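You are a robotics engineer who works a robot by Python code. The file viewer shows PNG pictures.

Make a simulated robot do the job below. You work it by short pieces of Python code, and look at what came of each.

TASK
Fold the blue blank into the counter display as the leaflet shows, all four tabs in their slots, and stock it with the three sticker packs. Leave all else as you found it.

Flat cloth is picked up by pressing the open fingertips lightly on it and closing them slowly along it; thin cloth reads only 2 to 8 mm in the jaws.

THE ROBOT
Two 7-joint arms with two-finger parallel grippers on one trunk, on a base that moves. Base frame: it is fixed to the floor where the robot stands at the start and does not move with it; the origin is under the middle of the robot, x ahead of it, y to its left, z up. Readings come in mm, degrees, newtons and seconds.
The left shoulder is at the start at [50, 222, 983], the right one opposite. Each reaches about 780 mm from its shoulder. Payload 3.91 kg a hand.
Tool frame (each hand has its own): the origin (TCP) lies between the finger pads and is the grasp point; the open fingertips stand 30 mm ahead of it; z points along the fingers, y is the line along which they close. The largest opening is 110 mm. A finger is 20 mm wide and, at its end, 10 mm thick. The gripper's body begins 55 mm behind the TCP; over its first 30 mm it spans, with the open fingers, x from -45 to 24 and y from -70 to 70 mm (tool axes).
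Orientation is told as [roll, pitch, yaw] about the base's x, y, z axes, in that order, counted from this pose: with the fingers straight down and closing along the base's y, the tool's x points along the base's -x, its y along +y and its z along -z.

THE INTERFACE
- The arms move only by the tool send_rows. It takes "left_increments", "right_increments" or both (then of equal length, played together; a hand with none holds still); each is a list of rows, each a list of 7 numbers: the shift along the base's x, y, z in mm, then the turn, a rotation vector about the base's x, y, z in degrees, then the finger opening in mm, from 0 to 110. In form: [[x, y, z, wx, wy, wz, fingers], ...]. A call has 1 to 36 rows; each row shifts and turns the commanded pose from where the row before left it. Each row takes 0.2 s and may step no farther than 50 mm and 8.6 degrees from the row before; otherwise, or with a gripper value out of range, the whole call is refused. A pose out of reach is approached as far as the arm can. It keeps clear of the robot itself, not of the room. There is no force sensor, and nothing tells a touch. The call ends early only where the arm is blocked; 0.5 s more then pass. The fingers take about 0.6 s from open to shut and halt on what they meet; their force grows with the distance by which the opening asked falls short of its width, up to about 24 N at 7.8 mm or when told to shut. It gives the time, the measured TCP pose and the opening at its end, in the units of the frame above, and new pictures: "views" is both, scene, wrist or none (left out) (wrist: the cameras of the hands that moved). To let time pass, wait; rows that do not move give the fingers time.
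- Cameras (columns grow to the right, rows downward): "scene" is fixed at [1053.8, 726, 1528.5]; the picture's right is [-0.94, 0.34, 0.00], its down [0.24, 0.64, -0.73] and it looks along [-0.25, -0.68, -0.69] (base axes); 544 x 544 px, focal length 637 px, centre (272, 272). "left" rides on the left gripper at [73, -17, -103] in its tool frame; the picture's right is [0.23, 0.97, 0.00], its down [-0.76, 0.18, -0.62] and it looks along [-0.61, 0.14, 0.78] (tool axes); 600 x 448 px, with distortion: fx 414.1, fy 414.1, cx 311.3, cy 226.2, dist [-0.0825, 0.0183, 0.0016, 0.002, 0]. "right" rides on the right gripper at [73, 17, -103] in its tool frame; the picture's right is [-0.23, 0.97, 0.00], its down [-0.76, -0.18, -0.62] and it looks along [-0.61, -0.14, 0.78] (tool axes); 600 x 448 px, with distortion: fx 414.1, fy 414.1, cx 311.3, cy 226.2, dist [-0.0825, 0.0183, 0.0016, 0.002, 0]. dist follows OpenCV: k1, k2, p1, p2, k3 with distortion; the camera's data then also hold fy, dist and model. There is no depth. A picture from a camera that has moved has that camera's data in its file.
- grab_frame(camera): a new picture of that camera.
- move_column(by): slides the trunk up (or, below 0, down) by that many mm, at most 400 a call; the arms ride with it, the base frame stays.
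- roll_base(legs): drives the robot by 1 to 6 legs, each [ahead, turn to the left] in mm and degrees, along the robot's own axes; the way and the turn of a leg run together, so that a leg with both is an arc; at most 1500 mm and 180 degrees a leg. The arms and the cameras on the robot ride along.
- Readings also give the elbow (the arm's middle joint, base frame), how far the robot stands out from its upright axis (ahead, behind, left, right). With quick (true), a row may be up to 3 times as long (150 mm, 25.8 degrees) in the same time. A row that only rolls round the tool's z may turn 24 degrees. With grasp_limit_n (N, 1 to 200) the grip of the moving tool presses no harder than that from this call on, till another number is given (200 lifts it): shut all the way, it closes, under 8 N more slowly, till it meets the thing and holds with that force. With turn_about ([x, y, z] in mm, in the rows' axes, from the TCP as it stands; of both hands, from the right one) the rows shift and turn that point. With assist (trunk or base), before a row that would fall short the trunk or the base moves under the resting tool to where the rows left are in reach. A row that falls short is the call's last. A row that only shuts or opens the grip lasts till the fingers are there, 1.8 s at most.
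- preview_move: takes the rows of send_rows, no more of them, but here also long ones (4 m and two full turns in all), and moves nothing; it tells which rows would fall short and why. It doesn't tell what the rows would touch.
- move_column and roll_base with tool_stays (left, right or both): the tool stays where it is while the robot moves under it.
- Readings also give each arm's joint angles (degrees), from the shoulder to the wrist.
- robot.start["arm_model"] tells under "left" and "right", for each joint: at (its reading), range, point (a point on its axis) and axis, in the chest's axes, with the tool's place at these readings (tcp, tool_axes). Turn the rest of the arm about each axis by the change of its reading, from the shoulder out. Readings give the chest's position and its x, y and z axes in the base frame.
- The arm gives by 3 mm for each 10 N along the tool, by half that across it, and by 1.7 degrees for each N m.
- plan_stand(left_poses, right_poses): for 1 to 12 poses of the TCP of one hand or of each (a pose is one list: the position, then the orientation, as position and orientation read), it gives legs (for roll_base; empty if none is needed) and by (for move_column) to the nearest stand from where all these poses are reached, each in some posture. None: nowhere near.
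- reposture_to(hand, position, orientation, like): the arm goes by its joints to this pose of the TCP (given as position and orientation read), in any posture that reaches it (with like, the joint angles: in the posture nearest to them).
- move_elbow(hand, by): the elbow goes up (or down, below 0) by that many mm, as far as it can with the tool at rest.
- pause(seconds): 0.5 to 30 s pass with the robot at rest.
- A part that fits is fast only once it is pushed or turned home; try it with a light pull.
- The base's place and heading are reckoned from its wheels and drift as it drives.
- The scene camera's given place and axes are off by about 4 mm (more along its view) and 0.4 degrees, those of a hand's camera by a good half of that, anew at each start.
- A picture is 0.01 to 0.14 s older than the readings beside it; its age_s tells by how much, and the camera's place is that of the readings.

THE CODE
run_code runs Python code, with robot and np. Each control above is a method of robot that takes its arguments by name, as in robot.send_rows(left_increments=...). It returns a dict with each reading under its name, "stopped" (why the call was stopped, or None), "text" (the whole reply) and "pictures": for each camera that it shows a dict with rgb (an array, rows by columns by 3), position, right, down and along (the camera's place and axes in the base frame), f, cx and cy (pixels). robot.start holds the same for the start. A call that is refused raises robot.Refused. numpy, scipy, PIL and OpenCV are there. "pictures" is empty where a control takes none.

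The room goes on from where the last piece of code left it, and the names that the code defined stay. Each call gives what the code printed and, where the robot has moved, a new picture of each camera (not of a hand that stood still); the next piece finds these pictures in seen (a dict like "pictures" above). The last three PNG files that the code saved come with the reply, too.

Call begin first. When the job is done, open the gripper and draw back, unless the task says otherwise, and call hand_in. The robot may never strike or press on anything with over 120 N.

Request:
begin()

```text
The code runs in /workdir/runs/start0.
t: 0.0
left_position: [348.3, 201.8, 1026.1]
left_orientation: [0.0, 0.1, -0.1]
left_gripper_width: 110.2
left_joint angles: [117.9, 48.8, -77.1, 107.1, 120.1, -115.2, 67.4]
left_elbow: [235.9, 432.3, 1084.4]
right_position: [400.4, -49.2, 1061.1]
right_orientation: [0.1, 0.0, 0.0]
right_gripper_width: 110.0
right_joint angles: [117.3, 16.4, -75.1, 79.9, -65.8, 115.2, -107.4]
right_elbow: [306.6, -286.2, 1122.5]
trunk travel left (down, up): [-225.0, 257.0]
robot x, y, heading: [-0.1, -1.8, 0.1]
stands out: [446.0, 293.0, 500.0, 355.0]
chest position: [0.6, -0.2, 983.9]
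chest axes: [[1.0, 0.0, 0.0], [0.0, 1.0, 0.0], [0.0, 0.0, 1.0]]
at 0 s; pictures: scene, right, left
```

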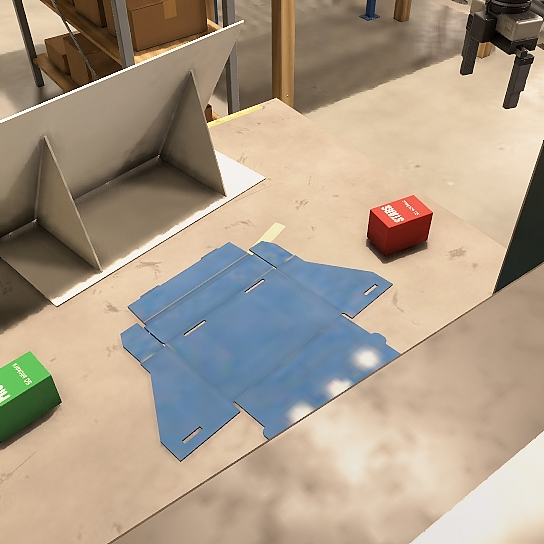

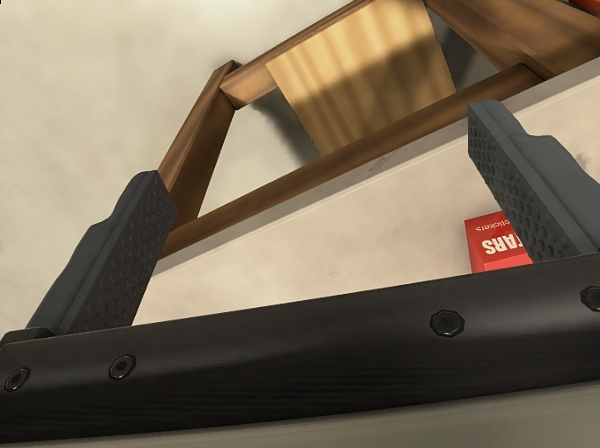

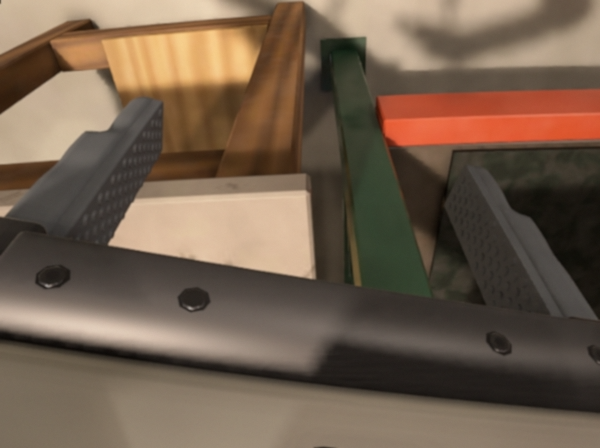

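```python
import json, os
from PIL import Image
s=robot.start
for k,v in s.items():
    if k=='pictures':
        for c,p in v.items():
            print(c,{kk:(vv if kk!='rgb' else vv.shape) for kk,vv in p.items()})
    else: print(k,v)
Image.fromarray(s['pictures']['scene']['rgb']).resize((1088,1088),Image.LANCZOS).save('scene0.png')
print(os.getcwd(), os.listdir('.'))
print([m for m in dir(robot) if not m.startswith('_')])
```

```text
stopped None
text t: 0.0
left_position: [348.3, 201.8, 1026.1]
left_orientation: [0.0, 0.1, -0.1]
left_gripper_width: 110.2
left_joint angles: [117.9, 48.8, -77.1, 107.1, 120.1, -115.2, 67.4]
left_elbow: [235.9, 432.3, 1084.4]
right_position: [400.4, -49.2, 1061.1]
right_orientation: [0.1, 0.0, 0.0]
right_gripper_width: 110.0
right_joint angles: [117.3, 16.4, -75.1, 79.9, -65.8, 115.2, -107.4]
right_elbow: [306.6, -286.2, 1122.5]
trunk travel left (down, up): [-225.0, 257.0]
robot x, y, heading: [-0.1, -1.8, 0.1]
stands out: [446.0, 293.0, 500.0, 355.0]
chest position: [0.6, -0.2, 983.9]
chest axes: [[1.0, 0.0, 0.0], [0.0, 1.0, 0.0], [0.0, 0.0, 1.0]]
t 0.0
left_position [348.3, 201.8, 1026.1]
left_orientation [0.0, 0.1, -0.1]
left_gripper_width 110.2
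left_joint angles [117.9, 48.8, -77.1, 107.1, 120.1, -115.2, 67.4]
left_elbow [235.9, 432.3, 1084.4]
right_position [400.4, -49.2, 1061.1]
right_orientation [0.1, 0.0, 0.0]
right_gripper_width 110.0
right_joint angles [117.3, 16.4, -75.1, 79.9, -65.8, 115.2, -107.4]
right_elbow [306.6, -286.2, 1122.5]
trunk travel left (down, up) [-225.0, 257.0]
robot x, y, heading [-0.1, -1.8, 0.1]
stands out [446.0, 293.0, 500.0, 355.0]
chest position [0.6, -0.2, 983.9]
chest axes [[1.0, 0.0, 0.0], [0.0, 1.0, 0.0], [0.0, 0.0, 1.0]]
scene {'position': array([1053.8,  726. , 1528.5]), 'right': array([-0.9387,  0.3446,  0.    ]), 'down': array([ 0.2366,  0.6445, -0.727 ]), 'along': array([-0.2506, -0.6825, -0.6866]), 'f': 636.9, 'cx': 272.0, 'cy': 272.0, 'age_s': 0.038, 'rgb': (544, 544, 3)}
right {'position': array([ 326.7,  -29.9, 1164. ]), 'right': array([0.2265, 0.974 , 0.0013]), 'down': array([ 0.7615, -0.1778,  0.6234]), 'along': array([ 0.6073, -0.1403, -0.7819]), 'f': 414.1, 'cx': 311.3, 'cy': 226.2, 'fy': 414.1, 'dist': array([-0.0825,  0.0183,  0.0016,  0.002 ,  0.    ]), 'model': 'radial', 'age_s': 0.041, 'rgb': (448, 600, 3)}
left {'position': array([ 275.2,  186. , 1130.3]), 'right': array([-0.2267,  0.974 , -0.0016]), 'down': array([0.761 , 0.1781, 0.6238]), 'along': array([ 0.6079,  0.1401, -0.7815]), 'f': 414.1, 'cx': 311.3, 'cy': 226.2, 'fy': 414.1, 'dist': array([-0.0825,  0.0183,  0.0016,  0.002 ,  0.    ]), 'model': 'radial', 'age_s': 0.042, 'rgb': (448, 600, 3)}
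arm_model {'left': {'at': [117.94, 48.8, -77.14, 107.13, 120.12, -115.17, 67.41], 'range': [[-66.0, 170.0], [-23.0, 147.0], [-147.0, 147.0], [2.0, 144.0], [-164.0, 164.0], [-115.0, 115.0], [-172.0, 172.0]], 'point': [[50.0, 157.8, 0.0], [50.0, 222.2, 0.0], [102.0, 289.4, 27.6], [234.0, 433.3, 102.7], [280.5, 366.9, 150.9], [348.7, 203.4, 234.3], [348.7, 203.4, 179.3]], 'axis': [[0.0, -1.0, 0.0], [-0.4686, 0.0, 0.8834], [-0.5819, -0.7524, -0.3086], [0.6047, -0.1466, -0.7828], [-0.3483, 0.8353, -0.4255], [-0.923, -0.3848, 0.0001], [0.0, 0.0003, 1.0]], 'slides': [False, False, False, False, False, False, False], 'tcp': [348.7, 203.3, 44.3], 'tool_axes': [[-1.0, -0.0008, 0.0], [-0.0008, 1.0, -0.0003], [0.0, -0.0003, -1.0]]}, 'right': {'at': [117.31, 16.39, -75.08, 79.94, -65.77, 115.16, -107.42], 'range': [[-66.0, 170.0], [-23.0, 147.0], [-147.0, 147.0], [2.0, 144.0], [-164.0, 164.0], [-115.0, 115.0], [-172.0, 172.0]], 'point': [[50.0, -157.8, 0.0], [50.0, -222.2, 0.0], [126.1, -247.4, 39.3], [306.2, -287.7, 138.1], [347.5, -216.9, 184.7], [400.6, -47.8, 268.0], [400.6, -47.8, 213.0]], 'axis': [[0.0, -1.0, 0.0], [0.4588, 0.0, -0.8885], [0.8524, -0.2822, 0.4402], [-0.5079, -0.2469, 0.8253], [0.2711, 0.8635, 0.4252], [-0.9541, 0.2996, -0.0002], [0.0002, 0.0, -1.0]], 'slides': [False, False, False, False, False, False, False], 'tcp': [400.6, -47.8, 78.0], 'tool_axes': [[-1.0, 0.0003, -0.0002], [0.0003, 1.0, 0.0], [0.0002, 0.0, -1.0]]}}
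/workdir/runs/start0 ['now.json', '.link', '.new', '.mark', '.shown', 'scene0.png', 'printed.txt', 'pics']
['Refused', 'start']
at 0 s; pictures: scene0.png
```

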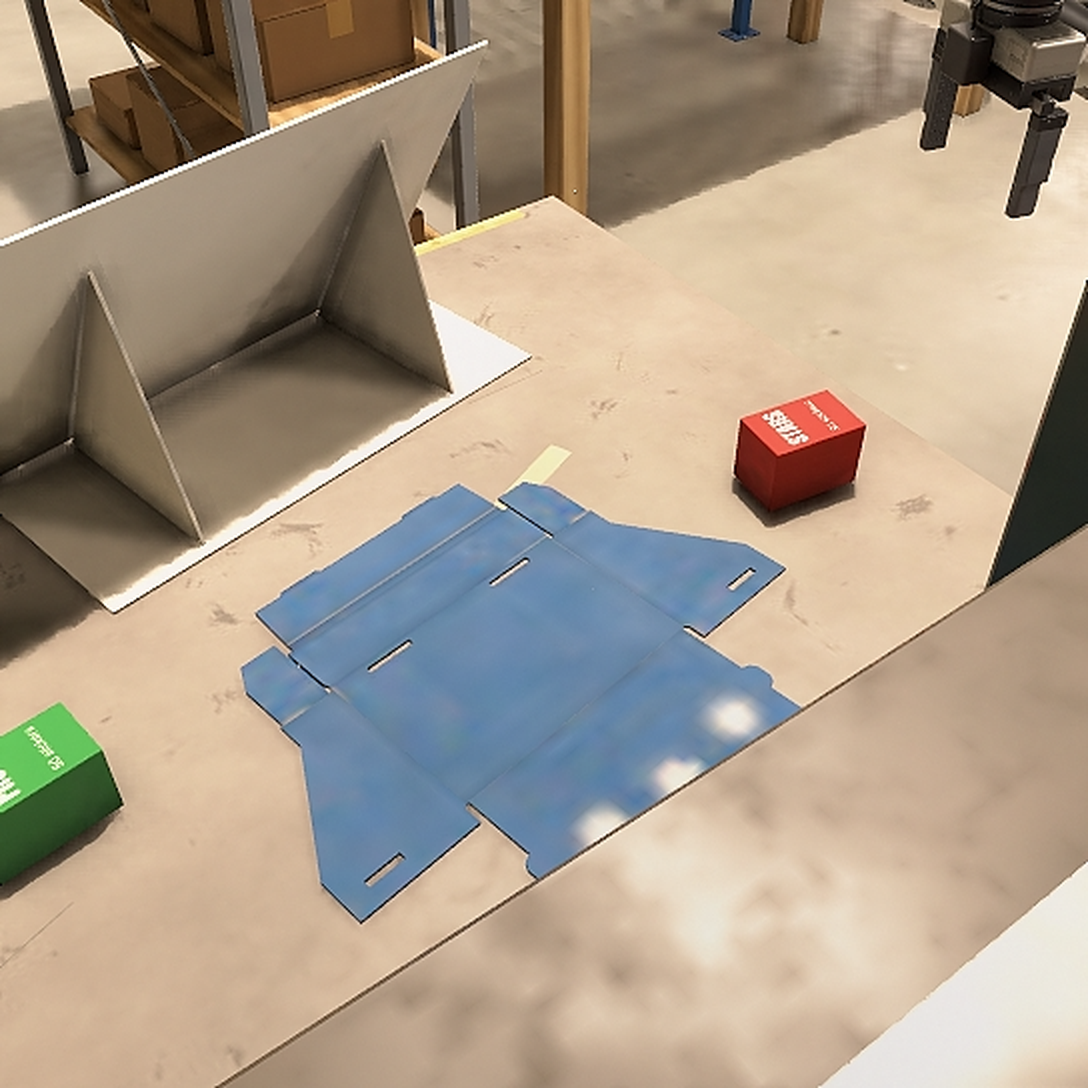

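```python
import time, cv2
from scipy.spatial.transform import Rotation as Rot
def ray(p,u,v):
    if 'dist' in p:
        K=np.array([[p['f'],0,p['cx']],[0,p.get('fy',p['f']),p['cy']],[0,0,1]])
        x,y=cv2.undistortPoints(np.array([[[u,v]]],float),K,np.array(p['dist']))[0,0]
    else:
        x,y=(u-p['cx'])/p['f'],(v-p['cy'])/p['f']
    d=np.array(p['right'])*x+np.array(p['down'])*y+np.array(p['along'])
    return np.array(p['position'],float),d/np.linalg.norm(d)
def onz(p,u,v,z):
    o,d=ray(p,u,v); return o+d*(z-o[2])/d[2]
def proj(p,X):
    X=np.atleast_2d(np.array(X,float))-np.array(p['position'])
    c=np.stack([X@np.array(p['right']),X@np.array(p['down']),X@np.array(p['along'])],1)
    x=c[:,0]/c[:,2];y=c[:,1]/c[:,2]
    if 'dist' in p:
        k1,k2,p1,p2,k3=p['dist'];r2=x*x+y*y
        f=1+k1*r2+k2*r2*r2+k3*r2**3
        x,y=x*f+2*p1*x*y+p2*(r2+2*x*x),y*f+p1*(r2+2*y*y)+2*p2*x*y
    return np.stack([x*p['f']+p['cx'],y*p.get('fy',p['f'])+p['cy']],1)
def tri(obs):
    A=np.zeros((3,3));b=np.zeros(3)
    rs=[ray(*o) for o in obs]
    for o,d in rs:
        M=np.eye(3)-np.outer(d,d);A+=M;b+=M@o
    X=np.linalg.solve(A,b)
    return X,[round(float(np.linalg.norm(np.cross(X-o,d))),1) for o,d in rs]
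np.set_printoptions(precision=1,suppress=True)
P0=robot.start['pictures']
sc=P0['scene']
# red pack top corner seen in right cam & scene
for z in (700,750,800,850):
    print(z,[onz(sc,u/2,v/2,z) for u,v in [(555,197),(1010,492),(770,515),(500,700),(532,357),(115,612)]])
    print('  R',[onz(P0['right'],u,v,z) for u,v in [(157,274),(600,72)]], ' L',[onz(P0['left'],u,v,z) for u,v in [(310,190),(130,196),(315,278)]])
```

```text
700 [array([ 505.8, -724.1,  700. ]), array([292.5,  -8.9, 700. ]), array([531.3, -60.4, 700. ]), array([851.7,  68.6, 700. ]), array([ 658.8, -389. ,  700. ]), array([1143.1, -146.7,  700. ])]
  R [array([ 726., -376.,  700.]), array([541.4, 259.8, 700. ])]  L [array([554.2, 248.5, 700. ]), array([614.5,  25.9, 700. ]), array([704.1, 290.6, 700. ])]
750 [array([ 538.9, -636.6,  750. ]), array([338.4,  35.4, 750. ]), array([562.9, -13. , 750. ]), array([863.9, 108.3, 750. ]), array([ 682.6, -321.7,  750. ]), array([1137.7,  -94.1,  750. ])]
  R [array([ 682.9, -338.7,  750. ]), array([518.3, 228.6, 750. ])]  L [array([521.7, 241.2, 750. ]), array([575. ,  44.5, 750. ]), array([654.3, 278.5, 750. ])]
800 [array([ 571.9, -549.1,  800. ]), array([384.4,  79.8, 800. ]), array([594.4,  34.5, 800. ]), array([876.1, 147.9, 800. ]), array([ 706.4, -254.4,  800. ]), array([1132.3,  -41.4,  800. ])]
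  R [array([ 639.9, -301.4,  800. ]), array([495.1, 197.3, 800. ])]  L [array([489.3, 234. , 800. ]), array([535.6,  63.1, 800. ]), array([604.4, 266.3, 800. ])]
850 [array([ 605. , -461.5,  850. ]), array([430.3, 124.1, 850. ]), array([625.9,  81.9, 850. ]), array([888.3, 187.6, 850. ]), array([ 730.3, -187.1,  850. ]), array([1126.9,   11.3,  850. ])]
  R [array([ 596.9, -264.1,  850. ]), array([472. , 166.1, 850. ])]  L [array([456.9, 226.7, 850. ]), array([496.2,  81.7, 850. ]), array([554.6, 254.2, 850. ])]
at 0 s; pictures: none, as the robot has not moved
```

```python
L=P0['left']
print('post foot',onz(L,343,55,0), onz(L,322,42,0), onz(L,366,38,0))
for z in (880,900): print(z,[onz(L,u,v,z) for u,v in [(310,190),(130,196),(315,278)]])
for z in (1000,1100,1200,1300): print(z,[onz(sc,u/2,v/2,z) for u,v in [(215,1087),(1087,528),(987,588),(1087,285)]])
R0=np.diag([-1.,1,-1])
def rpy2R(o): return Rot.from_euler('xyz',o,degrees=True).as_matrix()@R0
def R2rpy(R): return Rot.from_matrix(R@R0.T).as_euler('xyz',degrees=True)
ST=dict(robot.start)
def upd(r):
    for k,v in r.items():
        if k not in('pictures',): ST[k]=v
    return r
def pose(h): return np.array(ST[h+'_position'],float),rpy2R(ST[h+'_orientation'])
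def show():
    for h in('left','right'):
        print(h,ST[h+'_position'],ST[h+'_orientation'],'w',ST[h+'_gripper_width'],'j',ST[h+'_joint angles'],'el',ST[h+'_elbow'])
    print('t',ST['t'],'base',ST['robot x, y, heading'],'chest',ST['chest position'],'stop',ST.get('stopped'))
r=robot.preview_move(right_increments=[[0,0,150,0,0,0,110],[100,-100,0,0,-30,0,110]])
print(r['text'])
```

```text
post foot [568.2 338.3   0. ] [548.4 275.9   0. ] [512.2 384.6   0. ]
880 [array([437.5, 222.4, 880. ]), array([472.5,  92.8, 880. ]), array([524.7, 246.9, 880. ])]
900 [array([424.5, 219.5, 900. ]), array([456.8, 100.3, 900. ]), array([504.7, 242. , 900. ])]
1000 [array([1103. ,  462.5, 1000. ]), array([ 543.8,  301.9, 1000. ]), array([ 631.4,  324.7, 1000. ]), array([ 368.3,   72.1, 1000. ])]
1100 [array([1093.7,  512.4, 1100. ]), array([ 640.3,  382.1, 1100. ]), array([ 711.3,  400.6, 1100. ]), array([ 498. ,  195.8, 1100. ])]
1200 [array([1084.4,  562.2, 1200. ]), array([ 736.8,  462.4, 1200. ]), array([ 791.2,  476.6, 1200. ]), array([ 627.7,  319.5, 1200. ])]
1300 [array([1075.1,  612.1, 1300. ]), array([ 833.3,  542.6, 1300. ]), array([ 871.2,  552.5, 1300. ]), array([ 757.4,  443.3, 1300. ])]
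right hand would fall short: row 1 (row 1: joint 3, 6 at its end (1 is at the shoulder); short by 14.0 mm and 0.0 degrees; another posture of the arm reaches the last pose; with assist the robot looks for a place from which the rows are in reach)
at 0 s; pictures: scene
```

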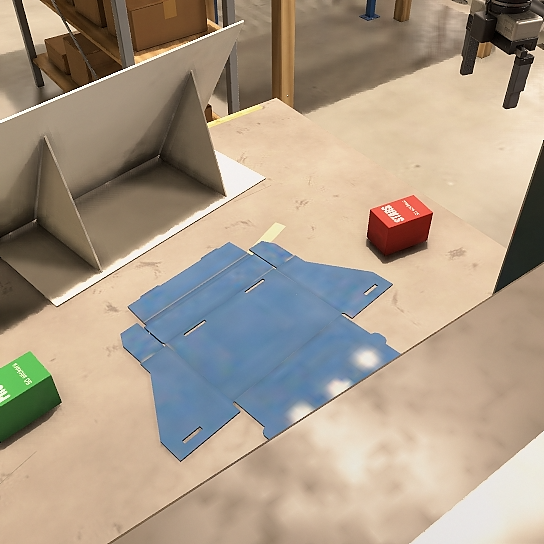

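```python
r=upd(robot.move_column(by=240)); show()
```

```text
left [348.4, 203.1, 1267.9] [0.0, 0.1, -0.1] w 110.2 j [118.2, 48.6, -77.0, 106.8, 120.3, -115.5, 67.4] el [235.9, 434.1, 1326.8]
right [400.4, -48.8, 1301.8] [0.1, 0.0, 0.0] w 110.0 j [117.4, 16.2, -74.7, 79.5, -65.8, 115.6, -107.5] el [307.7, -286.9, 1357.3]
t 3.6 base [-0.1, -1.8, 0.1] chest [1.2, -0.1, 1221.2] stop None
at 4 s; pictures: scene, right, left
```

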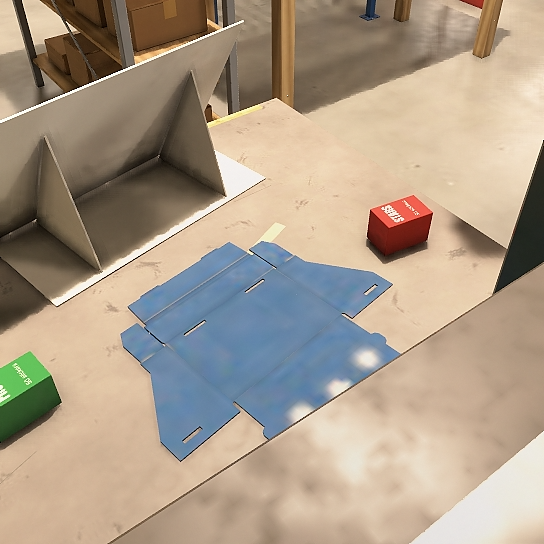

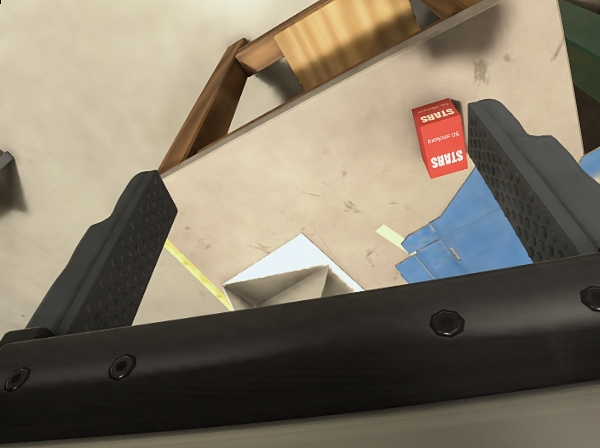

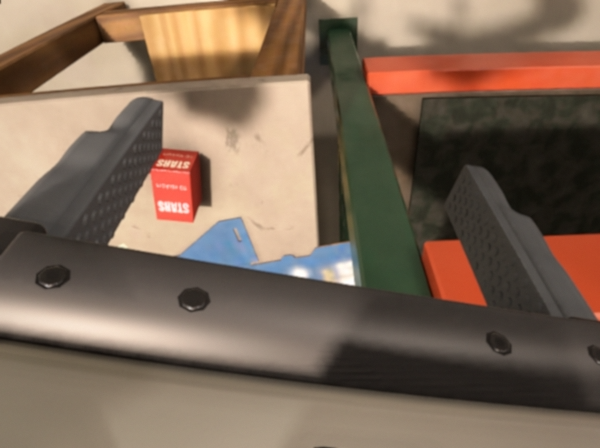

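```python
CMD={h:[*pose(h),110.] for h in('left','right')}
def resync(h):
    p,R=pose(h); CMD[h][0]=p; CMD[h][1]=R
def mkrows(h,wps,step=40.,astep=7.5,n=None):
    # wps: list of (pos,R,grip); None keeps
    p,R,g=CMD[h]; rows=[]
    for w in wps:
        q=p if w[0] is None else np.array(w[0],float)
        Q=R if w[1] is None else (w[1] if np.shape(w[1])==(3,3) else rpy2R(w[1]))
        g2=g if len(w)<3 or w[2] is None else float(w[2])
        rv=Rot.from_matrix(Q@R.T).as_rotvec(degrees=True)
        k=max(1,int(np.ceil(np.linalg.norm(q-p)/step-1e-6)),int(np.ceil(np.linalg.norm(rv)/astep-1e-6)))
        if n: k=max(k,n)
        for i in range(k): rows.append([*((q-p)/k),*(rv/k),g+(g2-g)*(i+1)/k])
        p,R,g=q,Q,g2
    return [[float(x) for x in r] for r in rows],[p,R,g]
def applyrows(h,rows):
    p,R,g=CMD[h]
    for r in rows:
        p=p+np.array(r[:3]);R=Rot.from_rotvec(r[3:6],degrees=True).as_matrix()@R;g=r[6]
    CMD[h]=[p,R,g]
def play(rows,views='none',quiet=False,**kw):
    # rows: dict hand->rows
    n=max(len(v) for v in rows.values())
    for h in rows:
        while len(rows[h])<n: rows[h].append([0,0,0,0,0,0,rows[h][-1][6]])
    for i in range(0,n,36):
        a={h+'_increments':v[i:i+36] for h,v in rows.items()}
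        r=upd(robot.send_rows(**a,views=views if i+36>=n else 'none',**kw))
        for h in rows: applyrows(h,rows[h][i:i+36])
        if r['stopped'] or 'short' in r['text']:
            print('!!',r['stopped'],[l for l in r['text'].split('\n') if 'short' in l or 'stop' in l])
            for h in rows: resync(h)
            break
    if not quiet:
        for h in rows:
            p,R=pose(h); print(h,p,np.array(ST[h+'_orientation']),'w',ST[h+'_gripper_width'],'err',p-CMD[h][0],Rot.from_matrix(R@CMD[h][1].T).as_rotvec(degrees=True),'j',ST[h+'_joint angles'])
    return r
def go(h,*wps,step=40.,astep=7.5,n=None,views='none',quiet=False,**kw):
    rows,_=mkrows(h,wps,step,astep,n)
    return play({h:rows},views,quiet,**kw)
def prev(h,*wps):
    rows,_=mkrows(h,wps,step=100,astep=20)
    print(robot.preview_move(**{h+'_increments':rows})['text'])
PICS={}
def snap(cam,name,flip=False,scale=1.0):
    p=robot.grab_frame(camera=cam)['pictures'][cam]; PICS[name]=p
    im=Image.fromarray(p['rgb'])
    if scale!=1: im=im.resize((int(im.width*scale),int(im.height*scale)),Image.LANCZOS)
    if flip: im=im.rotate(180)
    im.save(name+'.png'); return p
prev('right',([420,-100,1320],[0,-30,10]))
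r=go('right',([420,-100,1320],[0,-30,10]))
print(r['text'])
```

```text
every row is in reach
right [ 420.2  -97.8 1317.7] [  0.2 -30.2   9.7] w 110.0 err [ 0.2  2.2 -2.3] [ 0.2 -0.2 -0.2] j [127.4, 34.6, -82.8, 103.5, -79.3, 95.0, -118.2]
t: 5.1
left_position: [348.6, 203.4, 1267.9]
left_orientation: [0.0, 0.1, 0.0]
left_gripper_width: 110.2
left_joint angles: [117.8, 48.9, -77.2, 107.3, 120.1, -115.1, 67.4]
left_elbow: [231.4, 435.4, 1325.9]
right_position: [420.2, -97.8, 1317.7]
right_orientation: [0.2, -30.2, 9.7]
right_gripper_width: 110.0
right_joint angles: [127.4, 34.6, -82.8, 103.5, -79.3, 95.0, -118.2]
right_elbow: [255.1, -376.9, 1382.8]
right joints allow a turn about the tool's z of: [310.0, -50.0]
trunk travel left (down, up): [-465.0, 17.0]
robot x, y, heading: [-0.1, -1.8, 0.1]
stands out: [454.0, 293.0, 500.0, 436.0]
chest position: [-0.1, -0.5, 1222.7]
chest axes: [[1.0, 0.0, -0.0002], [0.0, 1.0, -0.0002], [0.0002, 0.0002, 1.0]]
at 5 s; pictures: scene, right
```

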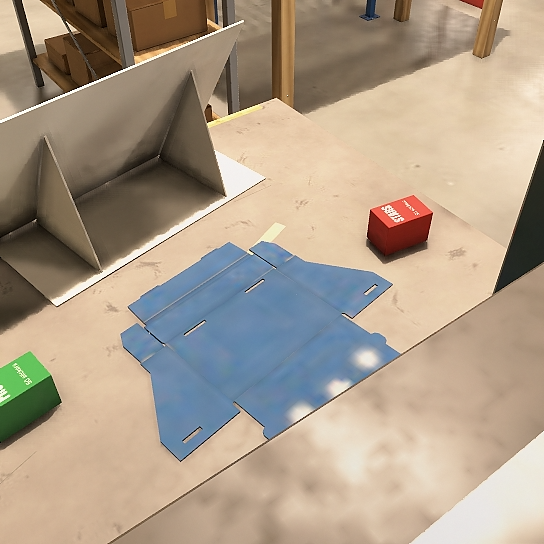

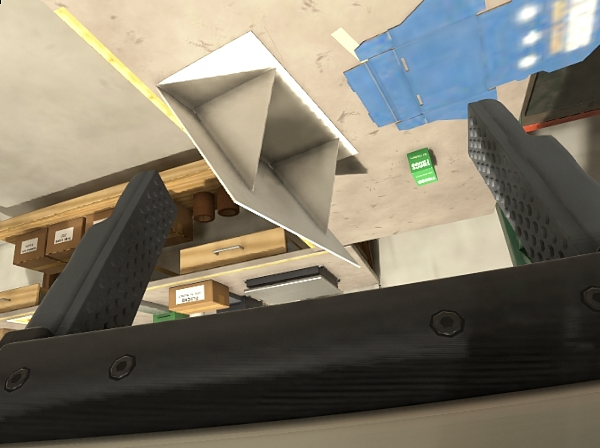

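```python
snap('right','a0',True,1.5)
go('right',([420,-200,1330],[0,-40,-20])); snap('right','a1',True,1.5)
go('right',([350,-350,1330],[0,-40,-60])); snap('right','a2',True,1.5)
```

```text
right [ 419.5 -199.  1327.3] [ -0.2 -40.1 -19.7] w 110.0 err [-0.5  1.  -2.7] [-0.2 -0.   0.2] j [135.9, 44.3, -91.7, 111.7, -88.7, 103.1, -97.8]
right [ 349.4 -349.  1326.6] [  0.1 -40.  -60.2] w 110.0 err [-0.6  1.  -3.4] [ 0.  -0.1 -0.1] j [162.6, 56.2, -122.1, 115.9, -84.3, 115.5, -79.8]
at 8 s; pictures: scene, right, a0.png, a1.png, a2.png
```

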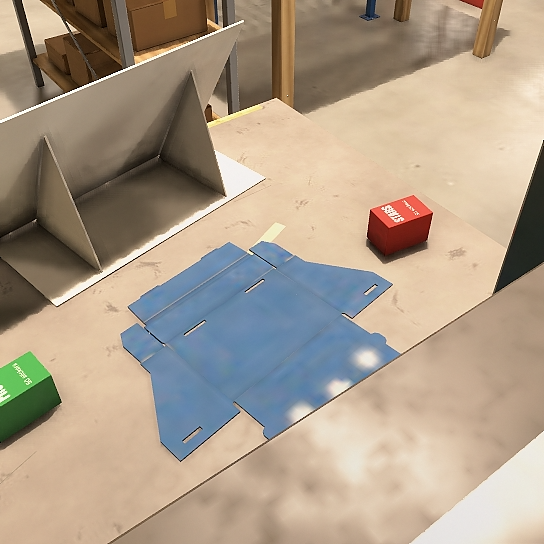

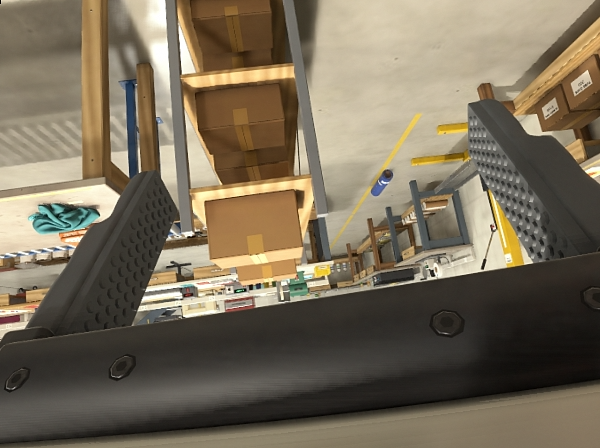

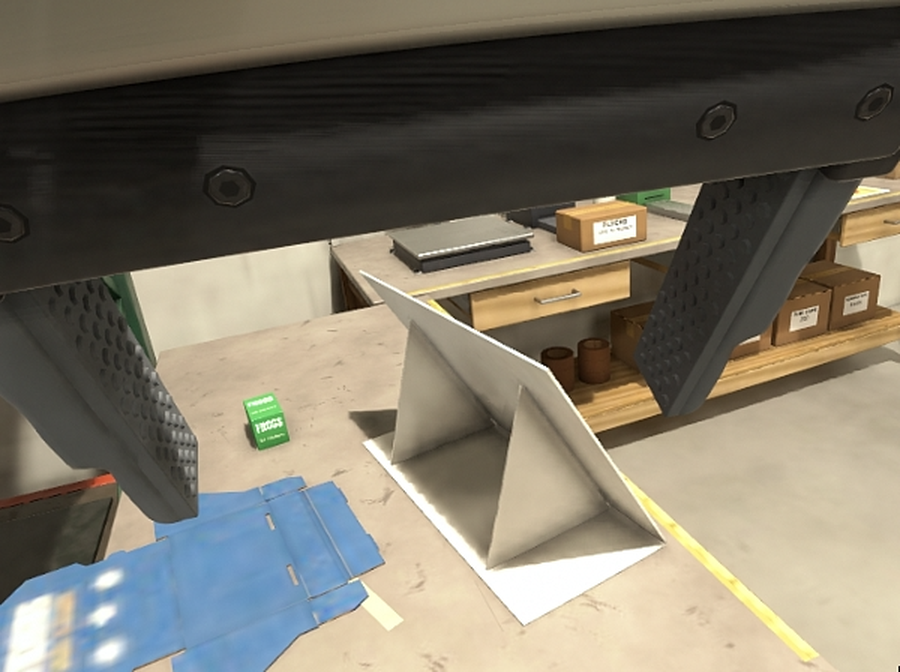

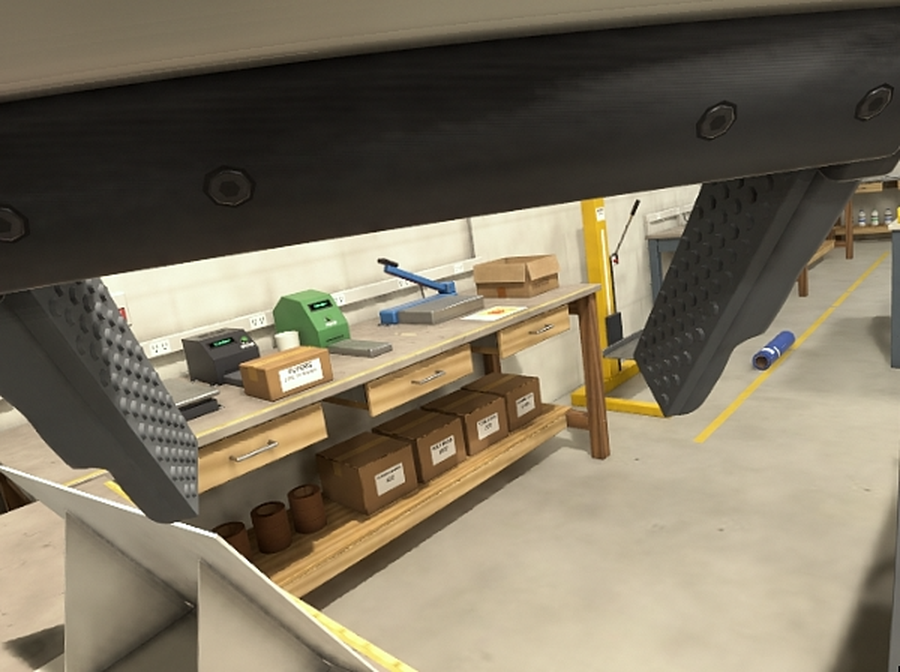

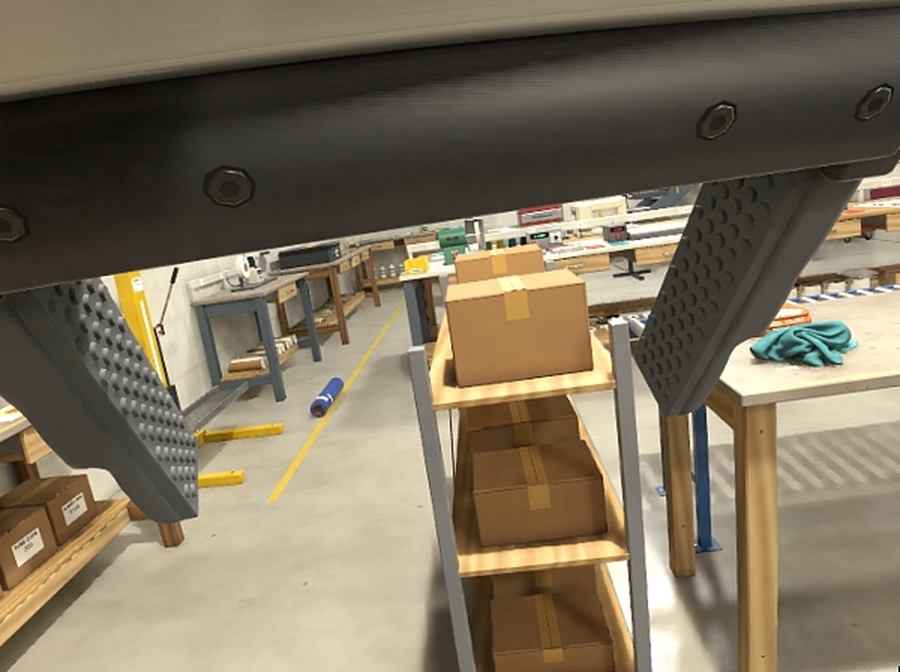

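```python
from scipy.optimize import least_squares
AM=robot.start['arm_model']
def fk(h,q,full=False):
    m=AM[h];R=np.eye(3);t=np.zeros(3);pts=[]
    for i in range(7):
        a=np.array(m['axis'][i]);a=a/np.linalg.norm(a);p=np.array(m['point'][i])
        pts.append(R@p+t)
        Ri=Rot.from_rotvec(a*np.radians(q[i]-m['at'][i])).as_matrix()
        t=t+R@(p-Ri@p);R=R@Ri
    P=R@np.array(m['tcp'])+t;Q=R@np.array(m['tool_axes']).T
    return (P,Q,np.array(pts)) if full else (P,Q)
def chest(): return np.array(ST['chest position'],float),np.array(ST['chest axes'],float).T
c,C=chest()
for h in('left','right'):
    P,Q,pts=fk(h,ST[h+'_joint angles'],True); print(h,c+C@P,R2rpy(C@Q),ST[h+'_position']); print(pts)
def unflip(u,v,s=1.5): return 600-u/s-0.5,448-v/s-0.5
print('cart post top L',tri([(PICS['a2'],*unflip(417,348)),(sc,456/2,-100)]))
for z in (0,):
    print('table2 leg',onz(sc,803/2,42/2,0), onz(PICS['a2'],*unflip(683,575),0))
    print('bench leg',onz(PICS['a1'],*unflip(598,457),0),onz(PICS['a2'],*unflip(173,545),0))
    print('cart far post foot',onz(sc,82/2,173/2,0))
for z in (800,900,1000): print(z,onz(PICS['a2'],*unflip(417,348),z),onz(PICS['a2'],*unflip(620,320),z),onz(PICS['a2'],*unflip(745,400),z), 'scene',onz(sc,455/2,0,z))
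print('table corners',[onz(PICS['a0'],*unflip(u,v),880) for u,v in [(158,352),(818,660),(430,300),(97,560),(270,440),(527,623),(663,545),(363,443)]])
```

```text
left [ 348.4  202.5 1265.9] [ 0. -0. -0.] [348.4, 203.0, 1268.1]
[[ 50.  157.8   0. ]
 [ 50.  222.2   0. ]
 [102.  289.5  27.4]
 [233.9 433.7 102.1]
 [280.4 367.1 150. ]
 [348.5 203.2 232.8]
 [348.6 203.2 177.8]]
right [ 348.5 -350.6 1325.6] [  0.1 -39.9 -60.3] [349.4, -349.0, 1326.6]
[[  50.  -157.8    0. ]
 [  50.  -222.2    0. ]
 [  64.8 -296.4   47.4]
 [ 113.8 -460.1  168.2]
 [ 175.9 -398.4  203.4]
 [ 288.  -244.3  248.3]
 [ 305.6 -274.9  206.1]]
cart post top L (array([ 578.2, -871.8, 1167.9]), [25.3, 25.3])
table2 leg [ -989.  -2584.1     0. ] [  296.4 -2182.6     0. ]
bench leg [ 2483.5 -2135.2     0. ] [ 2471.5 -2127.5     0. ]
cart far post foot [ 1121.2 -2477.4     0. ]
800 [ 1228.  -2391.7   800. ] [  477.5 -2635.7   800. ] [  140.6 -1725.8   800. ] scene [  499.7 -1175.7   800. ]
900 [ 1062.5 -2005.9   900. ] [  446.2 -2206.3   900. ] [  169.6 -1459.1   900. ] scene [ 575.8 -914.6  900. ]
1000 [  897.1 -1620.1  1000. ] [  415.  -1776.8  1000. ] [  198.6 -1192.4  1000. ] scene [ 651.9 -653.6 1000. ]
table corners [array([1602.2,  553.2,  880. ]), array([ 660.4, -391.4,  880. ]), array([1739.1,  -76.1,  880. ]), array([901. , 359.3, 880. ]), array([1152. ,  192.4,  880. ]), array([ 743.2, -148.4,  880. ]), array([ 825.5, -312.3,  880. ]), array([1112.5,   40.4,  880. ])]
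at 8 s; pictures: none, as the robot has not moved
```

```python
go('right',([380,-200,1300],[0,-30,0]))
r=upd(robot.roll_base(legs=[[0,-75],[600,0],[0,92]])); print(r['text'])
for h in CMD: resync(h)
```

```text
right [ 378.4 -198.7 1298.8] [ -0.1 -30.3   0.1] w 110.0 err [-1.6  1.3 -1.2] [-0.1 -0.3  0. ] j [150.4, 52.3, -107.4, 118.2, -70.9, 87.8, -117.3]
t: 20.9
left_position: [449.5, -271.3, 1267.1]
left_orientation: [-0.1, 0.1, 16.8]
left_gripper_width: 110.2
left_joint angles: [117.7, 48.8, -77.1, 107.3, 120.0, -115.1, 67.4]
left_elbow: [276.1, -80.7, 1326.8]
right_position: [593.9, -646.1, 1299.0]
right_orientation: [-0.1, -30.2, 16.5]
right_gripper_width: 110.0
right_joint angles: [150.1, 52.1, -107.2, 118.1, -71.0, 88.0, -117.0]
right_elbow: [451.2, -947.5, 1394.5]
trunk travel left (down, up): [-466.0, 17.0]
robot x, y, heading: [174.1, -566.0, 16.5]
stands out: [403.0, 293.0, 500.0, 511.0]
chest position: [174.5, -565.5, 1225.0]
chest axes: [[0.9574, 0.2888, 0.0], [-0.2888, 0.9574, 0.0001], [0.0001, -0.0001, 1.0]]
at 21 s; pictures: scene, right, left
```

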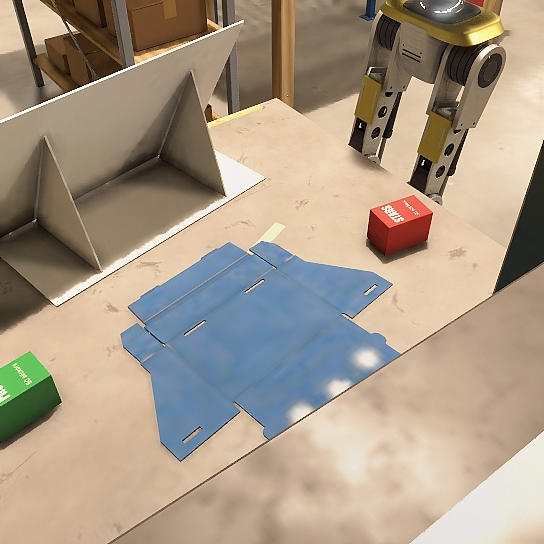

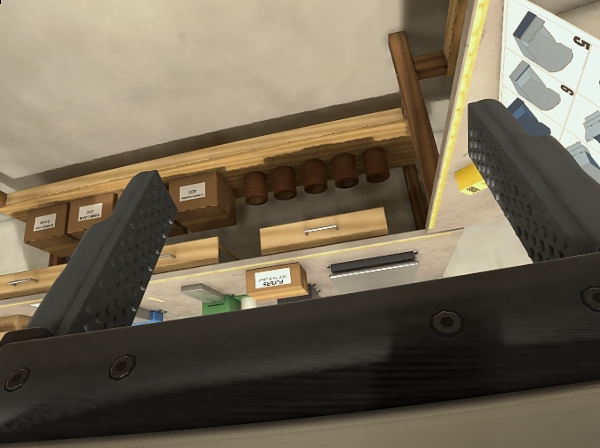

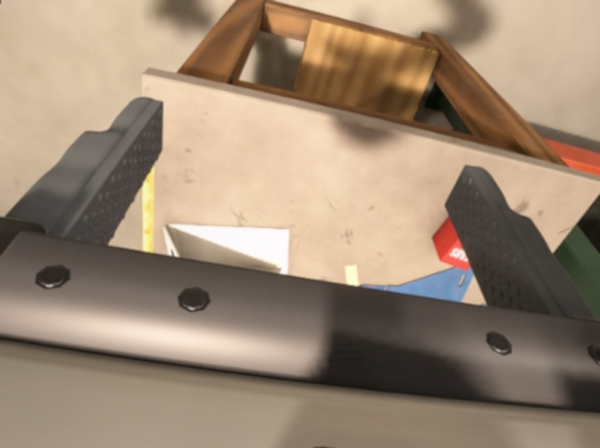

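```python
CAMT={}
for h in('left','right'):
    p=P0[h];P=np.array(robot.start[h+'_position']);R=rpy2R(robot.start[h+'_orientation'])
    CAMT[h]=(R.T@(p['position']-P),R.T@np.stack([p['right'],p['down'],p['along']],1))
    print(h,CAMT[h][0],np.round(CAMT[h][1],3).tolist())
def lookpose(h,cam,target,xhint,px=(315,130)):
    # tool pose with camera at cam, target at pixel px; tool x (camera side) as near to xhint as possible
    t,Rc=CAMT[h]
    d=Rc@np.array([(px[0]-311.3)/414,(px[1]-226.2)/414,1]);d/=np.linalg.norm(d)
    w=np.array(target,float)-np.array(cam,float);w/=np.linalg.norm(w)
    R=Rot.align_vectors([w,np.array(xhint,float)/np.linalg.norm(xhint)],[d,[1,0,0]],weights=[np.inf,1])[0].as_matrix()
    return np.array(cam)-R@t,R
P,R=lookpose('right',[900,-640,1330],[985,-175,1010],[-0.3,-0.6,-0.7])
print(P,R2rpy(R)); prev('right',(P,R))
P,R=lookpose('right',[900,-640,1330],[985,-175,1010],[-1,-0.2,0])
print(P,R2rpy(R)); prev('right',(P,R))
```

```text
left [  73.3  -15.9 -104.1] [[0.228, -0.76, -0.609], [0.974, 0.179, 0.141], [0.002, -0.625, 0.78]]
right [  73.7   19.5 -102.9] [[-0.226, -0.762, -0.607], [0.974, -0.177, -0.142], [0.0, -0.624, 0.782]]
[ 934.1 -528.7 1276.7] [ 16.4 -30.   67.8]
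right hand would fall short: row 3, 4 (row 3: joint 7 at its end (1 is at the shoulder); short by 81.0 mm and 15.0 degrees; no clear posture reaches the last pose from here; it does with the base 200.0 mm ahead and 0.0 to the left; with assist the robot looks for a place from which the rows are in reach)
[ 942.3 -544.3 1256.2] [59.8  4.2 17.1]
right hand would fall short: row 3, 4 (row 3: joint 7 at its end (1 is at the shoulder); short by 28.0 mm and 5.0 degrees; no clear posture reaches the last pose from here; it does with the base 200.0 mm ahead and 0.0 to the left; with assist the robot looks for a place from which the rows are in reach)
at 21 s; pictures: scene
```

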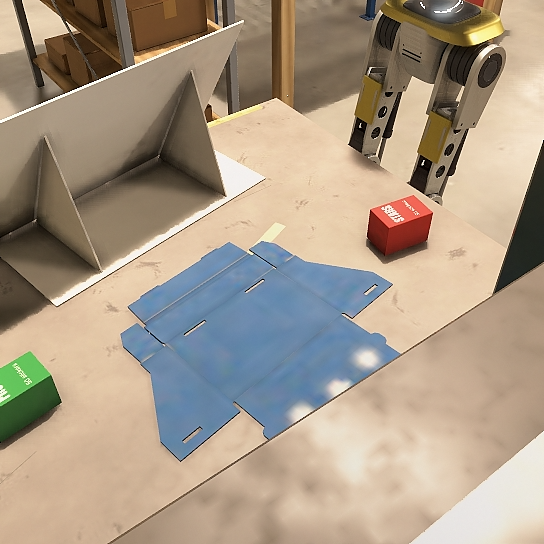

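```python
def rodr(a,th):
    K=np.array([[0,-a[2],a[1]],[a[2],0,-a[0]],[-a[1],a[0],0]]);return np.eye(3)+np.sin(th)*K+(1-np.cos(th))*K@K
MOD={h:dict(ax=np.array([np.array(a)/np.linalg.norm(a) for a in AM[h]['axis']]),pt=np.array(AM[h]['point']),at=np.array(AM[h]['at']),rg=np.array(AM[h]['range']),tcp=np.array(AM[h]['tcp']),Q=np.array(AM[h]['tool_axes']).T) for h in('left','right')}
def fkj(h,q):
    m=MOD[h];R=np.eye(3);t=np.zeros(3);pts=np.zeros((7,3));ax=np.zeros((7,3))
    for i in range(7):
        p=m['pt'][i];pts[i]=R@p+t;ax[i]=R@m['ax'][i]
        Ri=rodr(m['ax'][i],np.radians(q[i]-m['at'][i]));t=t+R@(p-Ri@p);R=R@Ri
    P=R@m['tcp']+t
    J=np.concatenate([np.cross(ax,P-pts).T,ax.T*200],0)
    return P,R@m['Q'],pts,J
def ik(h,P,Q,q0,ch=None,it=60,marg=2.):
    c,C=ch if ch else chest()
    Pl=C.T@(np.array(P)-c);Ql=C.T@Q;q=np.array(q0,float);lo=MOD[h]['rg'][:,0]+marg;hi=MOD[h]['rg'][:,1]-marg
    q=np.clip(q,lo,hi)
    for k in range(it):
        p,R,pts,J=fkj(h,q);e=np.r_[Pl-p,Rot.from_matrix(Ql@R.T).as_rotvec()*200]
        if np.linalg.norm(e)<0.3: break
        W=np.ones(7)
        for _ in range(3):
            Jw=J*W;dq=np.degrees(W*(Jw.T@np.linalg.solve(Jw@Jw.T+100*np.eye(6),e)))
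            bad=((q<=lo+1e-6)&(dq<0))|((q>=hi-1e-6)&(dq>0))
            if not bad.any(): break
            W[bad]=0
        s=np.abs(dq).max()
        q=np.clip(q+dq*min(1,20/max(s,1e-9)),lo,hi)
    return q,float(np.linalg.norm(e)),c+pts@C.T
def ikall(h,P,Q,ch=None,n=25,seed=0):
    rng=np.random.default_rng(seed);out=[];rg=MOD[h]['rg']
    for k in range(n):
        q,e,pts=ik(h,P,Q,rng.uniform(rg[:,0],rg[:,1]),ch)
        if e<1: out.append((q,min((q-rg[:,0]).min(),(rg[:,1]-q).min()),pts[3]))
    return sorted(out,key=lambda o:-o[1])
for cam in ([900,-640,1330],[850,-620,1330]):
  for a in range(0,360,45):
    P,R=lookpose('right',cam,[985,-175,1010],[np.cos(np.radians(a)),0.01,np.sin(np.radians(a))])
    q,e,pts=ik('right',P,R,ST['right_joint angles'])
    print(cam,a,P,R2rpy(R),round(e,1),q)
```

```text
[900, -640, 1330] 0 [ 896.  -529.7 1265.1] [-54.6  18.5 151.6] 49.3 [ 124.3   23.  -145.    56.6 -162.   -27.  -170. ]
[900, -640, 1330] 45 [ 895.2 -538.6 1252. ] [-60.3  49.  169.8] 124.3 [ 105.1    8.3 -145.     4.  -162.   -63.8 -170. ]
[900, -640, 1330] 90 [ 907.4 -548.7 1240.6] [  6.3  80.8 -99.7] 0.0 [ 96.6  29.8 -96.5  33.9  -7.6  54.4 -80.7]
[900, -640, 1330] 135 [ 929.2 -551.6 1242.1] [71.3 43.2 -6.8] 70.4 [  95.4   16.3  -89.6    4.   -13.6   88.4 -130.4]
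[900, -640, 1330] 180 [ 941.3 -545.8 1253.8] [62.3  9.4 13.4] 116.8 [  99.8   14.4  -89.7    4.   -24.6   97.4 -165.6]
[900, -640, 1330] 225 [ 942.3 -536.9 1266.9] [ 44.7 -16.1  36. ] 130.8 [  91.7   17.9  -31.4   27.7 -100.9   89.2 -170. ]
[900, -640, 1330] 270 [ 930.1 -526.7 1278.5] [  5.8 -31.   79.5] 224.5 [ 104.6   39.8  -84.6   58.6  -87.1   64.9 -170. ]
[900, -640, 1330] 315 [ 908.  -523.7 1277. ] [-37.4 -12.  128. ] 92.9 [ 104.6    9.8 -145.     4.  -162.   -70.6 -125.1]
[850, -620, 1330] 0 [ 857.7 -511.2 1263. ] [-55.1  21.7 147.1] 53.0 [ 132.    26.4 -145.    78.2 -162.    -6.4 -170. ]
[850, -620, 1330] 45 [ 856.8 -520.  1250.4] [-59.5  51.1 165.4] 134.0 [ 133.8   19.8 -145.    80.9 -162.     5.6 -170. ]
[850, -620, 1330] 90 [ 867.5 -530.8 1239.9] [   6.7   80.4 -105.8] 0.0 [ 99.7  41.8 -98.2  65.3 -15.1  29.7 -70.8]
[850, -620, 1330] 135 [ 889.6 -536.1 1241.8] [ 70.6  41.7 -12.7] 23.0 [  96.1   14.5  -91.4    4.   -14.2   84.8 -129.5]
[850, -620, 1330] 180 [ 902.2 -530.9 1254.4] [60.6  6.7  8.8] 72.2 [ 100.9   12.5  -91.5    4.   -26.1   94.5 -164.9]
[850, -620, 1330] 225 [ 903.3 -522.2 1266.9] [ 42.8 -17.2  31.5] 90.3 [  96.8   19.9  -58.1   29.9  -76.8   85.7 -170. ]
[850, -620, 1330] 270 [ 892.7 -511.3 1277.6] [  5.9 -30.6  72.9] 200.7 [ 104.5   38.3  -83.9   58.2  -82.9   70.  -170. ]
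[850, -620, 1330] 315 [ 870.3 -505.8 1275.7] [-38.1 -10.5 122.7] 108.2 [ 135.    22.5 -145.    85.1 -122.8   11.2 -170. ]
at 21 s; pictures: none, as the robot has not moved
```

```python
P,R=lookpose('right',[890,-640,1330],[985,-175,1010],[0,0.01,1],px=(315,140))
print(P,R2rpy(R))
prev('right',(P,R))
go('right',(P,R))
snap('right','l0',False,2)
```

```text
[ 900.3 -546.8 1242.8] [   6.9   82.2 -100.6]
every row is in reach
right [ 900.2 -548.2 1242.9] [  8.1  82.1 -99.4] w 110.0 err [-0.1 -1.4  0.1] [-0.1 -0.1  0. ] j [95.8, 33.7, -93.1, 42.3, -10.7, 48.4, -79.1]
at 25 s; pictures: scene, right, l0.png
```

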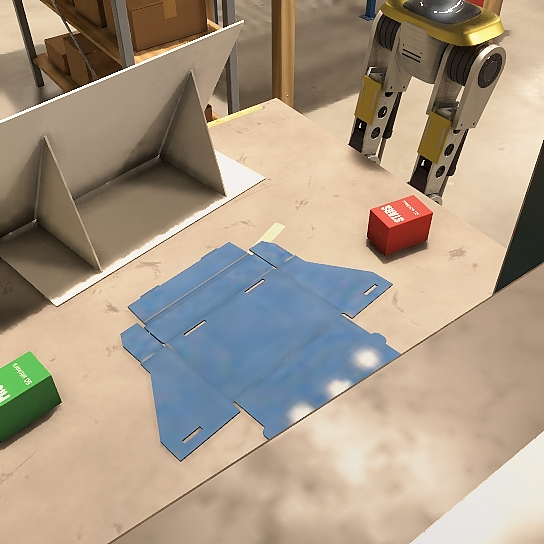

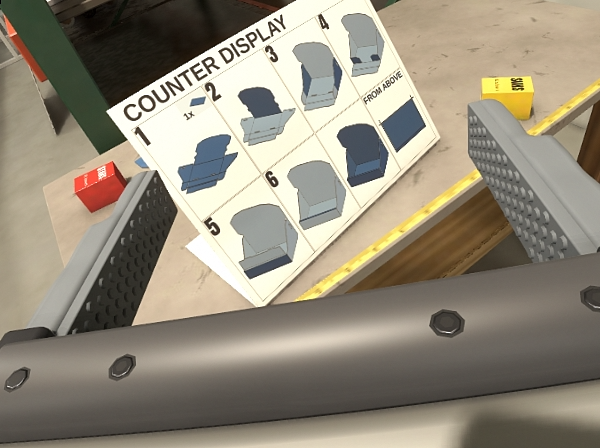

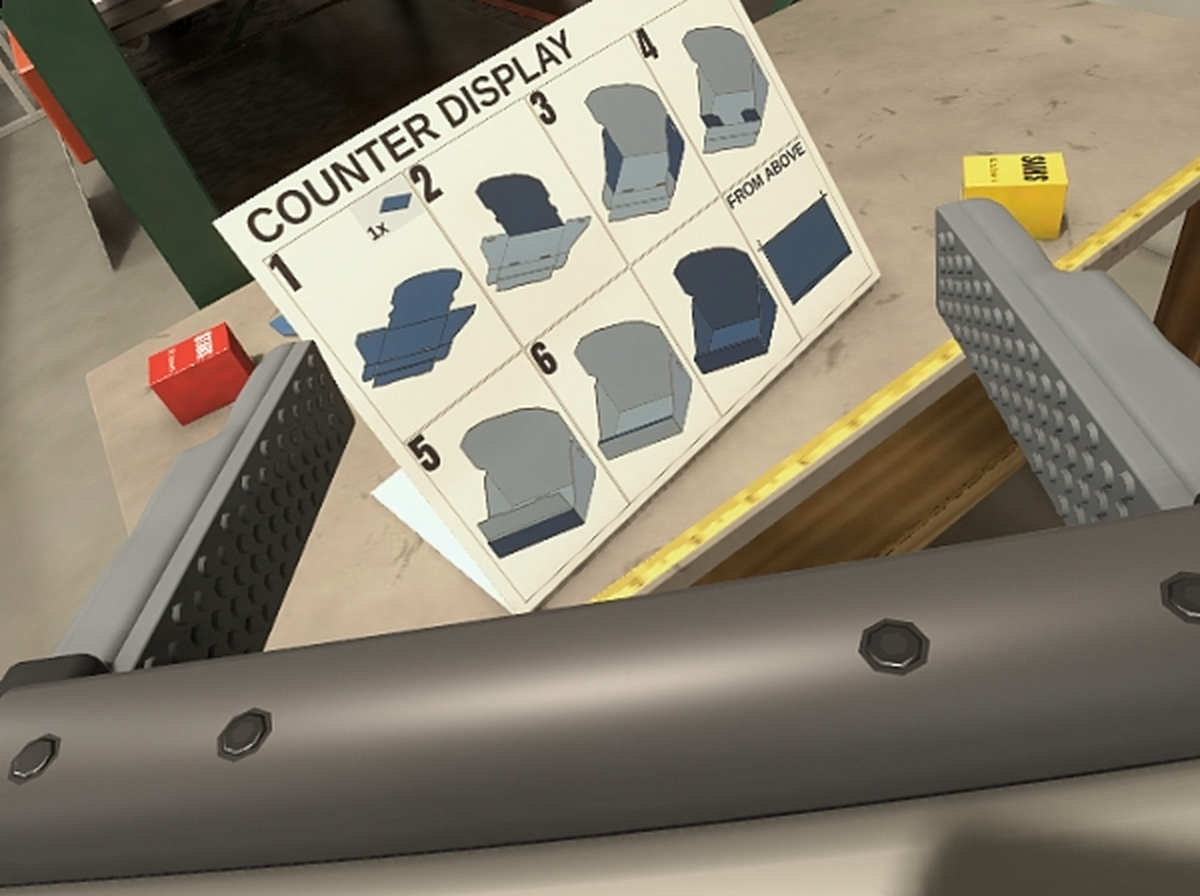

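```python
l0=PICS['l0']
BL=onz(l0,523/2,613/2,882);BR=onz(l0,881/2,276/2,882)
TL,e=tri([(l0,214/2,221/2),(sc,487/2,42/2),(PICS['a0'],*unflip(548,367))]);print(BL,BR,TL,e)
print('yellow',onz(l0,1060/2,238/2,880))
ex=(BR-BL);ey=TL-BL;nrm=np.cross(ex,ey);nrm/=np.linalg.norm(nrm);print(np.linalg.norm(ex),np.linalg.norm(ey),nrm*100)
def rect(p,O,ex,ey,w,h,s=3):
    xs,ys=np.meshgrid(np.arange(int(w*s))/s,np.arange(int(h*s))/s)
    X=O+xs.reshape(-1,1)*ex+ys.reshape(-1,1)*ey
    uv=proj(p,X).reshape(*xs.shape,2).astype(np.float32)
    return cv2.remap(p['rgb'],uv[...,0],uv[...,1],cv2.INTER_CUBIC)
eX=ex/np.linalg.norm(ex);eY=np.cross(nrm,eX)
for i,(fx,fy) in enumerate([(0.25,0.45),(0.7,0.45)]):
    T=BL+ex*fx+ey*fy
    cam=T+nrm*(290 if i==0 else 300)-eX*(0 if i==0 else 130)
    P,R=lookpose('right',cam,T,[0.2,0.3,1],px=(315,135))
    q,e,_=ik('right',P,R,ST['right_joint angles']);print(P,R2rpy(R),e,q, 'clear',(P-BL)@nrm)
```

```text
[ 831.8 -305.3  882. ] [1209.6 -119.9  882. ] [ 764.3 -182.4 1146.2] [2.4, 1.4, 2.9]
yellow [1364. -156.  880.]
420.8348099266378 299.0691617705618 [ 38.9 -79.3  46.8]
[ 949.9 -347.9 1062.1] [ -71.7   73.9 -149.5] 146.66966622883345 [ 78.5   0.2 -88.4   4.   -5.   71.7 -85.3] clear 164.1010334054514
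[1053.1 -310.1 1069.8] [-82.3  80.1 177.1] 188.8139628148628 [ 78.   -2.7 -81.6   4.   -4.4  46.7 -92.4] clear 177.89243262389903
at 25 s; pictures: none, as the robot has not moved
```

```python
def rel(p,o):
    x,y,hd=ST['robot x, y, heading'];Z=Rot.from_euler('z',hd,degrees=True).as_matrix()
    return np.array([x,y,0])+Z@np.array(p,float),Z@rpy2R(o)
go('right',rel([400,-200,1280],[0,-20,0]))
go('left',rel([380,200,1280],[0,-20,0]))
r=upd(robot.roll_base(legs=[[0,-90],[400,0],[0,90],[850,0],[0,90]])); print(r['text'])
for h in CMD: resync(h)
```

```text
right [ 614.4 -645.  1279.5] [ -0.1 -20.2  16.7] w 110.0 err [-0.  -0.8 -0.5] [-0.  -0.2  0.2] j [144.0, 49.2, -107.9, 109.9, -67.1, 90.9, -122.4]
left [ 481.9 -263.9 1280.4] [ -0.2 -20.2  16.6] w 110.2 err [0.3 2.4 0.4] [-0.1 -0.2  0. ] j [125.8, 51.4, -82.9, 112.9, 107.0, -103.4, 63.9]
t: 49.0
left_position: [795.8, -388.3, 1281.1]
left_orientation: [-0.2, -20.0, 108.0]
left_gripper_width: 110.2
left_joint angles: [125.6, 51.5, -82.8, 113.1, 107.0, -103.5, 64.1]
left_elbow: [618.3, -624.2, 1341.4]
right_position: [1173.0, -246.4, 1280.2]
right_orientation: [-0.2, -19.8, 107.8]
right_gripper_width: 110.0
right_joint angles: [143.7, 48.9, -107.6, 109.5, -66.9, 91.3, -122.3]
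right_elbow: [1459.5, -386.2, 1388.0]
trunk travel left (down, up): [-465.0, 18.0]
robot x, y, heading: [1106.0, -688.9, 108.2]
stands out: [422.0, 293.0, 506.0, 502.0]
chest position: [1104.4, -690.2, 1223.7]
chest axes: [[-0.3118, 0.9501, 0.0], [-0.9501, -0.3118, 0.0001], [0.0001, 0.0, 1.0]]
at 49 s; pictures: scene, right, left
```

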